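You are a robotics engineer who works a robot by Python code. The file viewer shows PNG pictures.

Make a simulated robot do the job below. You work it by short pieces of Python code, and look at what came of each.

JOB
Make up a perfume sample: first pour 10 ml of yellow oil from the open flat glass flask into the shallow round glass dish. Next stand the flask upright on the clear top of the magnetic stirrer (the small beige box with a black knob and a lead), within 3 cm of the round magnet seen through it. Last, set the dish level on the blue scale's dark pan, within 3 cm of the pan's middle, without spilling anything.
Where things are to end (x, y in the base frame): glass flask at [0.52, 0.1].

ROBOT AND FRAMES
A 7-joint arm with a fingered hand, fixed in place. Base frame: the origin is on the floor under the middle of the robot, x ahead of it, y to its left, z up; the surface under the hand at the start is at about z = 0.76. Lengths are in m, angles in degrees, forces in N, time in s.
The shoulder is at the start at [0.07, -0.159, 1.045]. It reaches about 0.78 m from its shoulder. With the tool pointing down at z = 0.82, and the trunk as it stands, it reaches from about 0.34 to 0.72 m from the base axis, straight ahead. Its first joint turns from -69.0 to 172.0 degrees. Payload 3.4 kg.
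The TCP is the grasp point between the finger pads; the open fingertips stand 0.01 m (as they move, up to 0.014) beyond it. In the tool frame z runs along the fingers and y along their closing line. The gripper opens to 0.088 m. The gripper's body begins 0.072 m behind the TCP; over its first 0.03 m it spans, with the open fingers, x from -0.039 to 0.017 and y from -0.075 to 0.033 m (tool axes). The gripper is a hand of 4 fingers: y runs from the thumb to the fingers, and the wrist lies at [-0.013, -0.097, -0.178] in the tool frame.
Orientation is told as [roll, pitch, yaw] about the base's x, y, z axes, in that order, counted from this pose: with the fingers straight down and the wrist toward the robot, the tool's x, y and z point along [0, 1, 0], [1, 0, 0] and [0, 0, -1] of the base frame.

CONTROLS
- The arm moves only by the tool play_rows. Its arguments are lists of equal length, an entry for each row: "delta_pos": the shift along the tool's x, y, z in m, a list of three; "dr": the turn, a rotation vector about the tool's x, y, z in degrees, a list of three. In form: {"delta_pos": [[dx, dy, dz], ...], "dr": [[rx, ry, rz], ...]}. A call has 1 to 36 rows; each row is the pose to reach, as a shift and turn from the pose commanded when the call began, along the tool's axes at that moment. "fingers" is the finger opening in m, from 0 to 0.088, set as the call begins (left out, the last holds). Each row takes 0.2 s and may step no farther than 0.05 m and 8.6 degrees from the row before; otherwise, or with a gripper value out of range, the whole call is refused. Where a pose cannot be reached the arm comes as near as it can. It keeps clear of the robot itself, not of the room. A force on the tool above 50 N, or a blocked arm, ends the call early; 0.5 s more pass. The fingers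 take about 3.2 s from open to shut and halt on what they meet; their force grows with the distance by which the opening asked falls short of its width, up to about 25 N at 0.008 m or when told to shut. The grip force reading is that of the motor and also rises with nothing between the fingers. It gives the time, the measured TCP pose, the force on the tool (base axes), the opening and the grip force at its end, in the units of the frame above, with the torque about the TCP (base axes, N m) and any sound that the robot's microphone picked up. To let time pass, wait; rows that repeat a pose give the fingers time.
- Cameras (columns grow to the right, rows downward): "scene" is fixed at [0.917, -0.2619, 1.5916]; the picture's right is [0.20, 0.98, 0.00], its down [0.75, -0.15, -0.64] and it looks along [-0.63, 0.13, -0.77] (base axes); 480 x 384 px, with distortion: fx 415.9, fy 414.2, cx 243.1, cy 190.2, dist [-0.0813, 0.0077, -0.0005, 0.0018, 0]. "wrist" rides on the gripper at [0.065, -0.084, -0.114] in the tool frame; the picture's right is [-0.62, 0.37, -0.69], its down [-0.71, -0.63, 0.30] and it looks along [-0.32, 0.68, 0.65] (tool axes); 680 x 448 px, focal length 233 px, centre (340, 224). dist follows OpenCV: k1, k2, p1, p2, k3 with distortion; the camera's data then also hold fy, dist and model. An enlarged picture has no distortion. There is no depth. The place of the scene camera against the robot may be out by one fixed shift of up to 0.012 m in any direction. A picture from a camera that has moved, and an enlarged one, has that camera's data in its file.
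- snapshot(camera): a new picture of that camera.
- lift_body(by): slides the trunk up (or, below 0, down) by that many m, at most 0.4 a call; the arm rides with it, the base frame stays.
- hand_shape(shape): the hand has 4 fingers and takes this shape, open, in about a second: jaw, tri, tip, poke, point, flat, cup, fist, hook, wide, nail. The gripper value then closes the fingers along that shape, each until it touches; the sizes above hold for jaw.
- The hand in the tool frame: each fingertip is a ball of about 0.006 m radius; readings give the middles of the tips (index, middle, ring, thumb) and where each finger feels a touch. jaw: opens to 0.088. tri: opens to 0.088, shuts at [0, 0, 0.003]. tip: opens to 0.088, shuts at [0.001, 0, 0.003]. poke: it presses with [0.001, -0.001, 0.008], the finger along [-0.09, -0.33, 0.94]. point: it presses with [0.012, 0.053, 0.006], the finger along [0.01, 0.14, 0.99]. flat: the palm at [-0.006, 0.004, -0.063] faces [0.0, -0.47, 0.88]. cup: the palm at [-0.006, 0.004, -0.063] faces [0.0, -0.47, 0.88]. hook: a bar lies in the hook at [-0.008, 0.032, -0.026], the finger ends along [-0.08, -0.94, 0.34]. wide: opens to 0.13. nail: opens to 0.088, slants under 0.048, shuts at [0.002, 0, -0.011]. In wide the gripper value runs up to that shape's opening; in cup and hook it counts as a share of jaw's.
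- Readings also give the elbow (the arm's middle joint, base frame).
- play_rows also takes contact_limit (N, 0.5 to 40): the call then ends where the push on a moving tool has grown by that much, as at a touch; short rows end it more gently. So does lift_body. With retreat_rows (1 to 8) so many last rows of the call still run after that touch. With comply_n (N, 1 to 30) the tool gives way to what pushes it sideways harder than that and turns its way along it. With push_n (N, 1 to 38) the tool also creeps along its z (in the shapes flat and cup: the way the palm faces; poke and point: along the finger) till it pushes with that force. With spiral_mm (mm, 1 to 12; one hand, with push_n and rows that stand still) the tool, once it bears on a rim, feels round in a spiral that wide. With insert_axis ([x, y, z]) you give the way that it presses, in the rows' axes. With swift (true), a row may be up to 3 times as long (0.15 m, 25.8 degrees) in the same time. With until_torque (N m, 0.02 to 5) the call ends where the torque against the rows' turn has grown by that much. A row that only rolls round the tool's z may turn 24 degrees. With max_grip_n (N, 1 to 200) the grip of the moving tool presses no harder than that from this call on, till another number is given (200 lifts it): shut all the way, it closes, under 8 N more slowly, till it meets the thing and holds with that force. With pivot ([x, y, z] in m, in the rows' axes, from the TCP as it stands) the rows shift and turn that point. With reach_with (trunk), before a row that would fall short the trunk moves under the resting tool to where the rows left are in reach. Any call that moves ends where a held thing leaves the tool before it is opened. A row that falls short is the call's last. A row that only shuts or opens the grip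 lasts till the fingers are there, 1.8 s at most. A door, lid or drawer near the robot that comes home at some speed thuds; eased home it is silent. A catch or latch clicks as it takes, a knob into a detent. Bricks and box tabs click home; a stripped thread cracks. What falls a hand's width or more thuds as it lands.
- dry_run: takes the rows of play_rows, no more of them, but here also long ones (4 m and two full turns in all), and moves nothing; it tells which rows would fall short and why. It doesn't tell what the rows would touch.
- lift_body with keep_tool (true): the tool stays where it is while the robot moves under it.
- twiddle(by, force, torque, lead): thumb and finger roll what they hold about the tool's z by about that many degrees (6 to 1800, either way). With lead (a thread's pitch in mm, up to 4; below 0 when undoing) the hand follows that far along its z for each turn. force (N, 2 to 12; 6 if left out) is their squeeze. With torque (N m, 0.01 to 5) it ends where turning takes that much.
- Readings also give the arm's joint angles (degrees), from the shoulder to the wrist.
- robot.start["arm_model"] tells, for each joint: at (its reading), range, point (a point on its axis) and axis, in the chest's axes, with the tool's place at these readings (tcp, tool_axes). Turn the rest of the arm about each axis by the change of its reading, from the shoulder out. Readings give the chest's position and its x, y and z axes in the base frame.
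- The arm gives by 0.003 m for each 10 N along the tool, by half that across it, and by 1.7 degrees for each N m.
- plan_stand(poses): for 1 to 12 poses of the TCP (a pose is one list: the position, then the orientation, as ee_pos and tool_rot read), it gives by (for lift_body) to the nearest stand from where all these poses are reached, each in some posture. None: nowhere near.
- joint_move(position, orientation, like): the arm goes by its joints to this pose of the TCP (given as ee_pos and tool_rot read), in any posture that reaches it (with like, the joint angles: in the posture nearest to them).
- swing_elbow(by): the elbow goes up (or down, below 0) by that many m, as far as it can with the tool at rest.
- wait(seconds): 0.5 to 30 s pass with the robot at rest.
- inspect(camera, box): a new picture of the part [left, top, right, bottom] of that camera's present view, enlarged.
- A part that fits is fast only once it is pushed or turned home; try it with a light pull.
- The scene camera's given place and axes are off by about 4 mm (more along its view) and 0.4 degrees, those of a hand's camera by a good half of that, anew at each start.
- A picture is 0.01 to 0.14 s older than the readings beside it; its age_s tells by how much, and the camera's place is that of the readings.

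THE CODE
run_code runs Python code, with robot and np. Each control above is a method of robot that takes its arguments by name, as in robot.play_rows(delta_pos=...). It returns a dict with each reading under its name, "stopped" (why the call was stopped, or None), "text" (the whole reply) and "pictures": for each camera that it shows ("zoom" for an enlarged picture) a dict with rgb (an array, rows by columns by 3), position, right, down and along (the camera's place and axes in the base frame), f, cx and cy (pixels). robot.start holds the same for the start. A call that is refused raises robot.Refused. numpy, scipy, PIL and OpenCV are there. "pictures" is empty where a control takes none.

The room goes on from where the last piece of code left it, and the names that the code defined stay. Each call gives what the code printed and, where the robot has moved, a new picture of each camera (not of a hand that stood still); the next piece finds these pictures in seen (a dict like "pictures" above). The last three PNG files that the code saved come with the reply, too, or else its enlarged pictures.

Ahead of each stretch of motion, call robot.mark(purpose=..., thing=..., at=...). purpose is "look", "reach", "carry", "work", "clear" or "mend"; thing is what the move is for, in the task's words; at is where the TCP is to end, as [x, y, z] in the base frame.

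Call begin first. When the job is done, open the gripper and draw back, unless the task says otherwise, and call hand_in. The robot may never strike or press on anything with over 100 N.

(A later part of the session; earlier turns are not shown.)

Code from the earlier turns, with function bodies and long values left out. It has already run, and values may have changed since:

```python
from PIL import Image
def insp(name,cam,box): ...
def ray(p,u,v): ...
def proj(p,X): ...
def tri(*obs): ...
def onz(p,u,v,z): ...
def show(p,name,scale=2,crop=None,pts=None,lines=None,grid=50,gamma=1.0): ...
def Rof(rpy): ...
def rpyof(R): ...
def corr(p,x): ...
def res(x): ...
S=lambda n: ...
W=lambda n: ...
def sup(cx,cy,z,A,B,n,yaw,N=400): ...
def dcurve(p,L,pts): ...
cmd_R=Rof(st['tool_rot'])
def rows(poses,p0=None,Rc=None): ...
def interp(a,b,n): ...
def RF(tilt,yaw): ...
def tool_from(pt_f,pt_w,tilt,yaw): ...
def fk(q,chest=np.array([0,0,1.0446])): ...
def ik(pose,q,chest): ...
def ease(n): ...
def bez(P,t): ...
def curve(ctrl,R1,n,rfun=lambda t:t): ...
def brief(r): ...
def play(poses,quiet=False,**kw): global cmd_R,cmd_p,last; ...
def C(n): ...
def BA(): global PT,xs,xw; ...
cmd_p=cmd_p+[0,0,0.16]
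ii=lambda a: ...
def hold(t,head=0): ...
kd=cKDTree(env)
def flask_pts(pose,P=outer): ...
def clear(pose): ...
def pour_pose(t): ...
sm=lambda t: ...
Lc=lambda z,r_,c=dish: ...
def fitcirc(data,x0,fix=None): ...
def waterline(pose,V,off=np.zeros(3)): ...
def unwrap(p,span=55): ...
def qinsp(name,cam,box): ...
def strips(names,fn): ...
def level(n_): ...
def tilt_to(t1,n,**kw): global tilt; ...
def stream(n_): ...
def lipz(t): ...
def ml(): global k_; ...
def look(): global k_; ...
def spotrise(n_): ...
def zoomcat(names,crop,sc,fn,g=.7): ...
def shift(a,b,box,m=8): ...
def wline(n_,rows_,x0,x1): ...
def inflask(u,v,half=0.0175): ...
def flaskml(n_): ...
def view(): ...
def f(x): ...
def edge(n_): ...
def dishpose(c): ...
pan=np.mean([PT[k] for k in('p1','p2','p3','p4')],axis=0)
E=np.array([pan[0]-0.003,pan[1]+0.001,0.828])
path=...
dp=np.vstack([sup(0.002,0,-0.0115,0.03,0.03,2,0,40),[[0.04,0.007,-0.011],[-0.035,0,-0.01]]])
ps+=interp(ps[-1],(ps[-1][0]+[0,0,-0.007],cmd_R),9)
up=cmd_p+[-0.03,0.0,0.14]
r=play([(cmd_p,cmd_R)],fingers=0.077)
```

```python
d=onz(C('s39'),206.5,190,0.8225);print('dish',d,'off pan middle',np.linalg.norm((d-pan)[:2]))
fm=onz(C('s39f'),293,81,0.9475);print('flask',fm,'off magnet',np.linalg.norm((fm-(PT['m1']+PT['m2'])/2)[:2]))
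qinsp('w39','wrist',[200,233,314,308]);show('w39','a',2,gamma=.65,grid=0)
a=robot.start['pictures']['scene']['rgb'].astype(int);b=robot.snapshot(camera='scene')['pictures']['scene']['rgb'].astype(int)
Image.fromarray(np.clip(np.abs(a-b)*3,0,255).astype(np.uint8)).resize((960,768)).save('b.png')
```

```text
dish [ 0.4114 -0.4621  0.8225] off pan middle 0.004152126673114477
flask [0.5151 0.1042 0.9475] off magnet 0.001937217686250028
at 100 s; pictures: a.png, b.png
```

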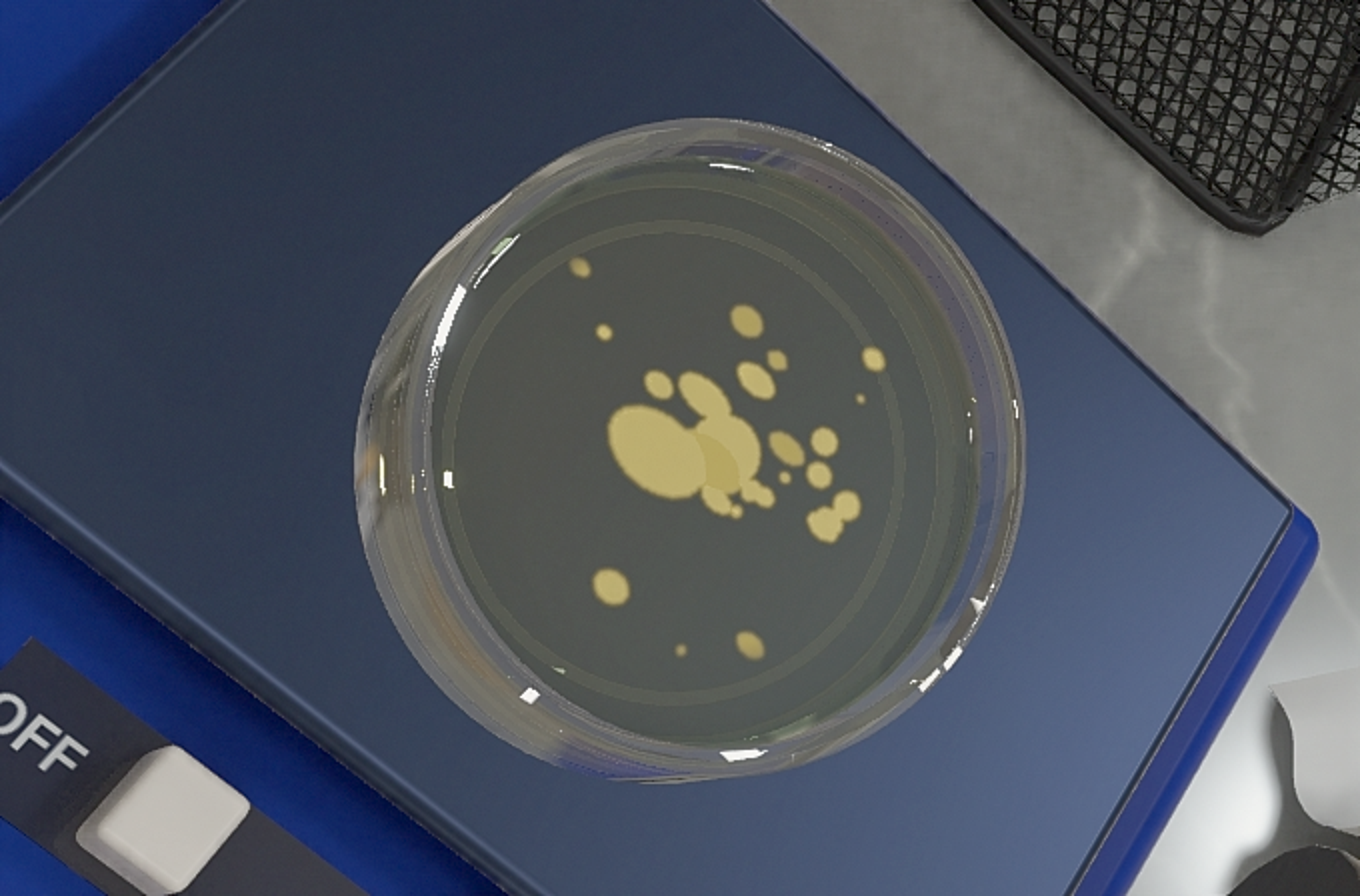

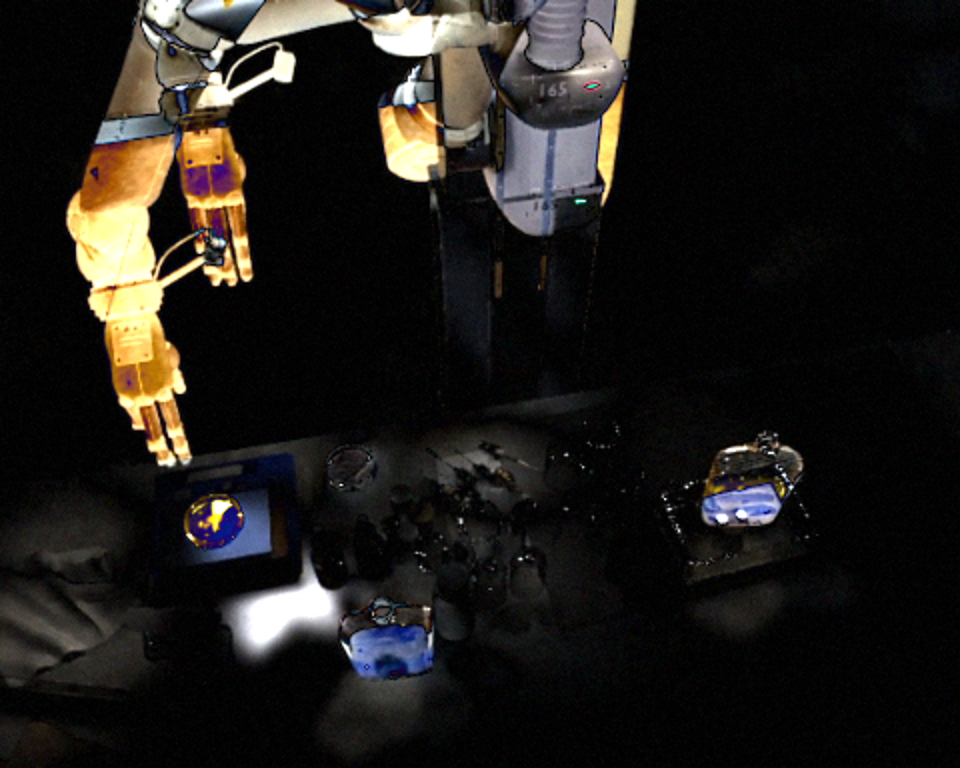

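Request:
hand_in()

```text
Handed in.
```

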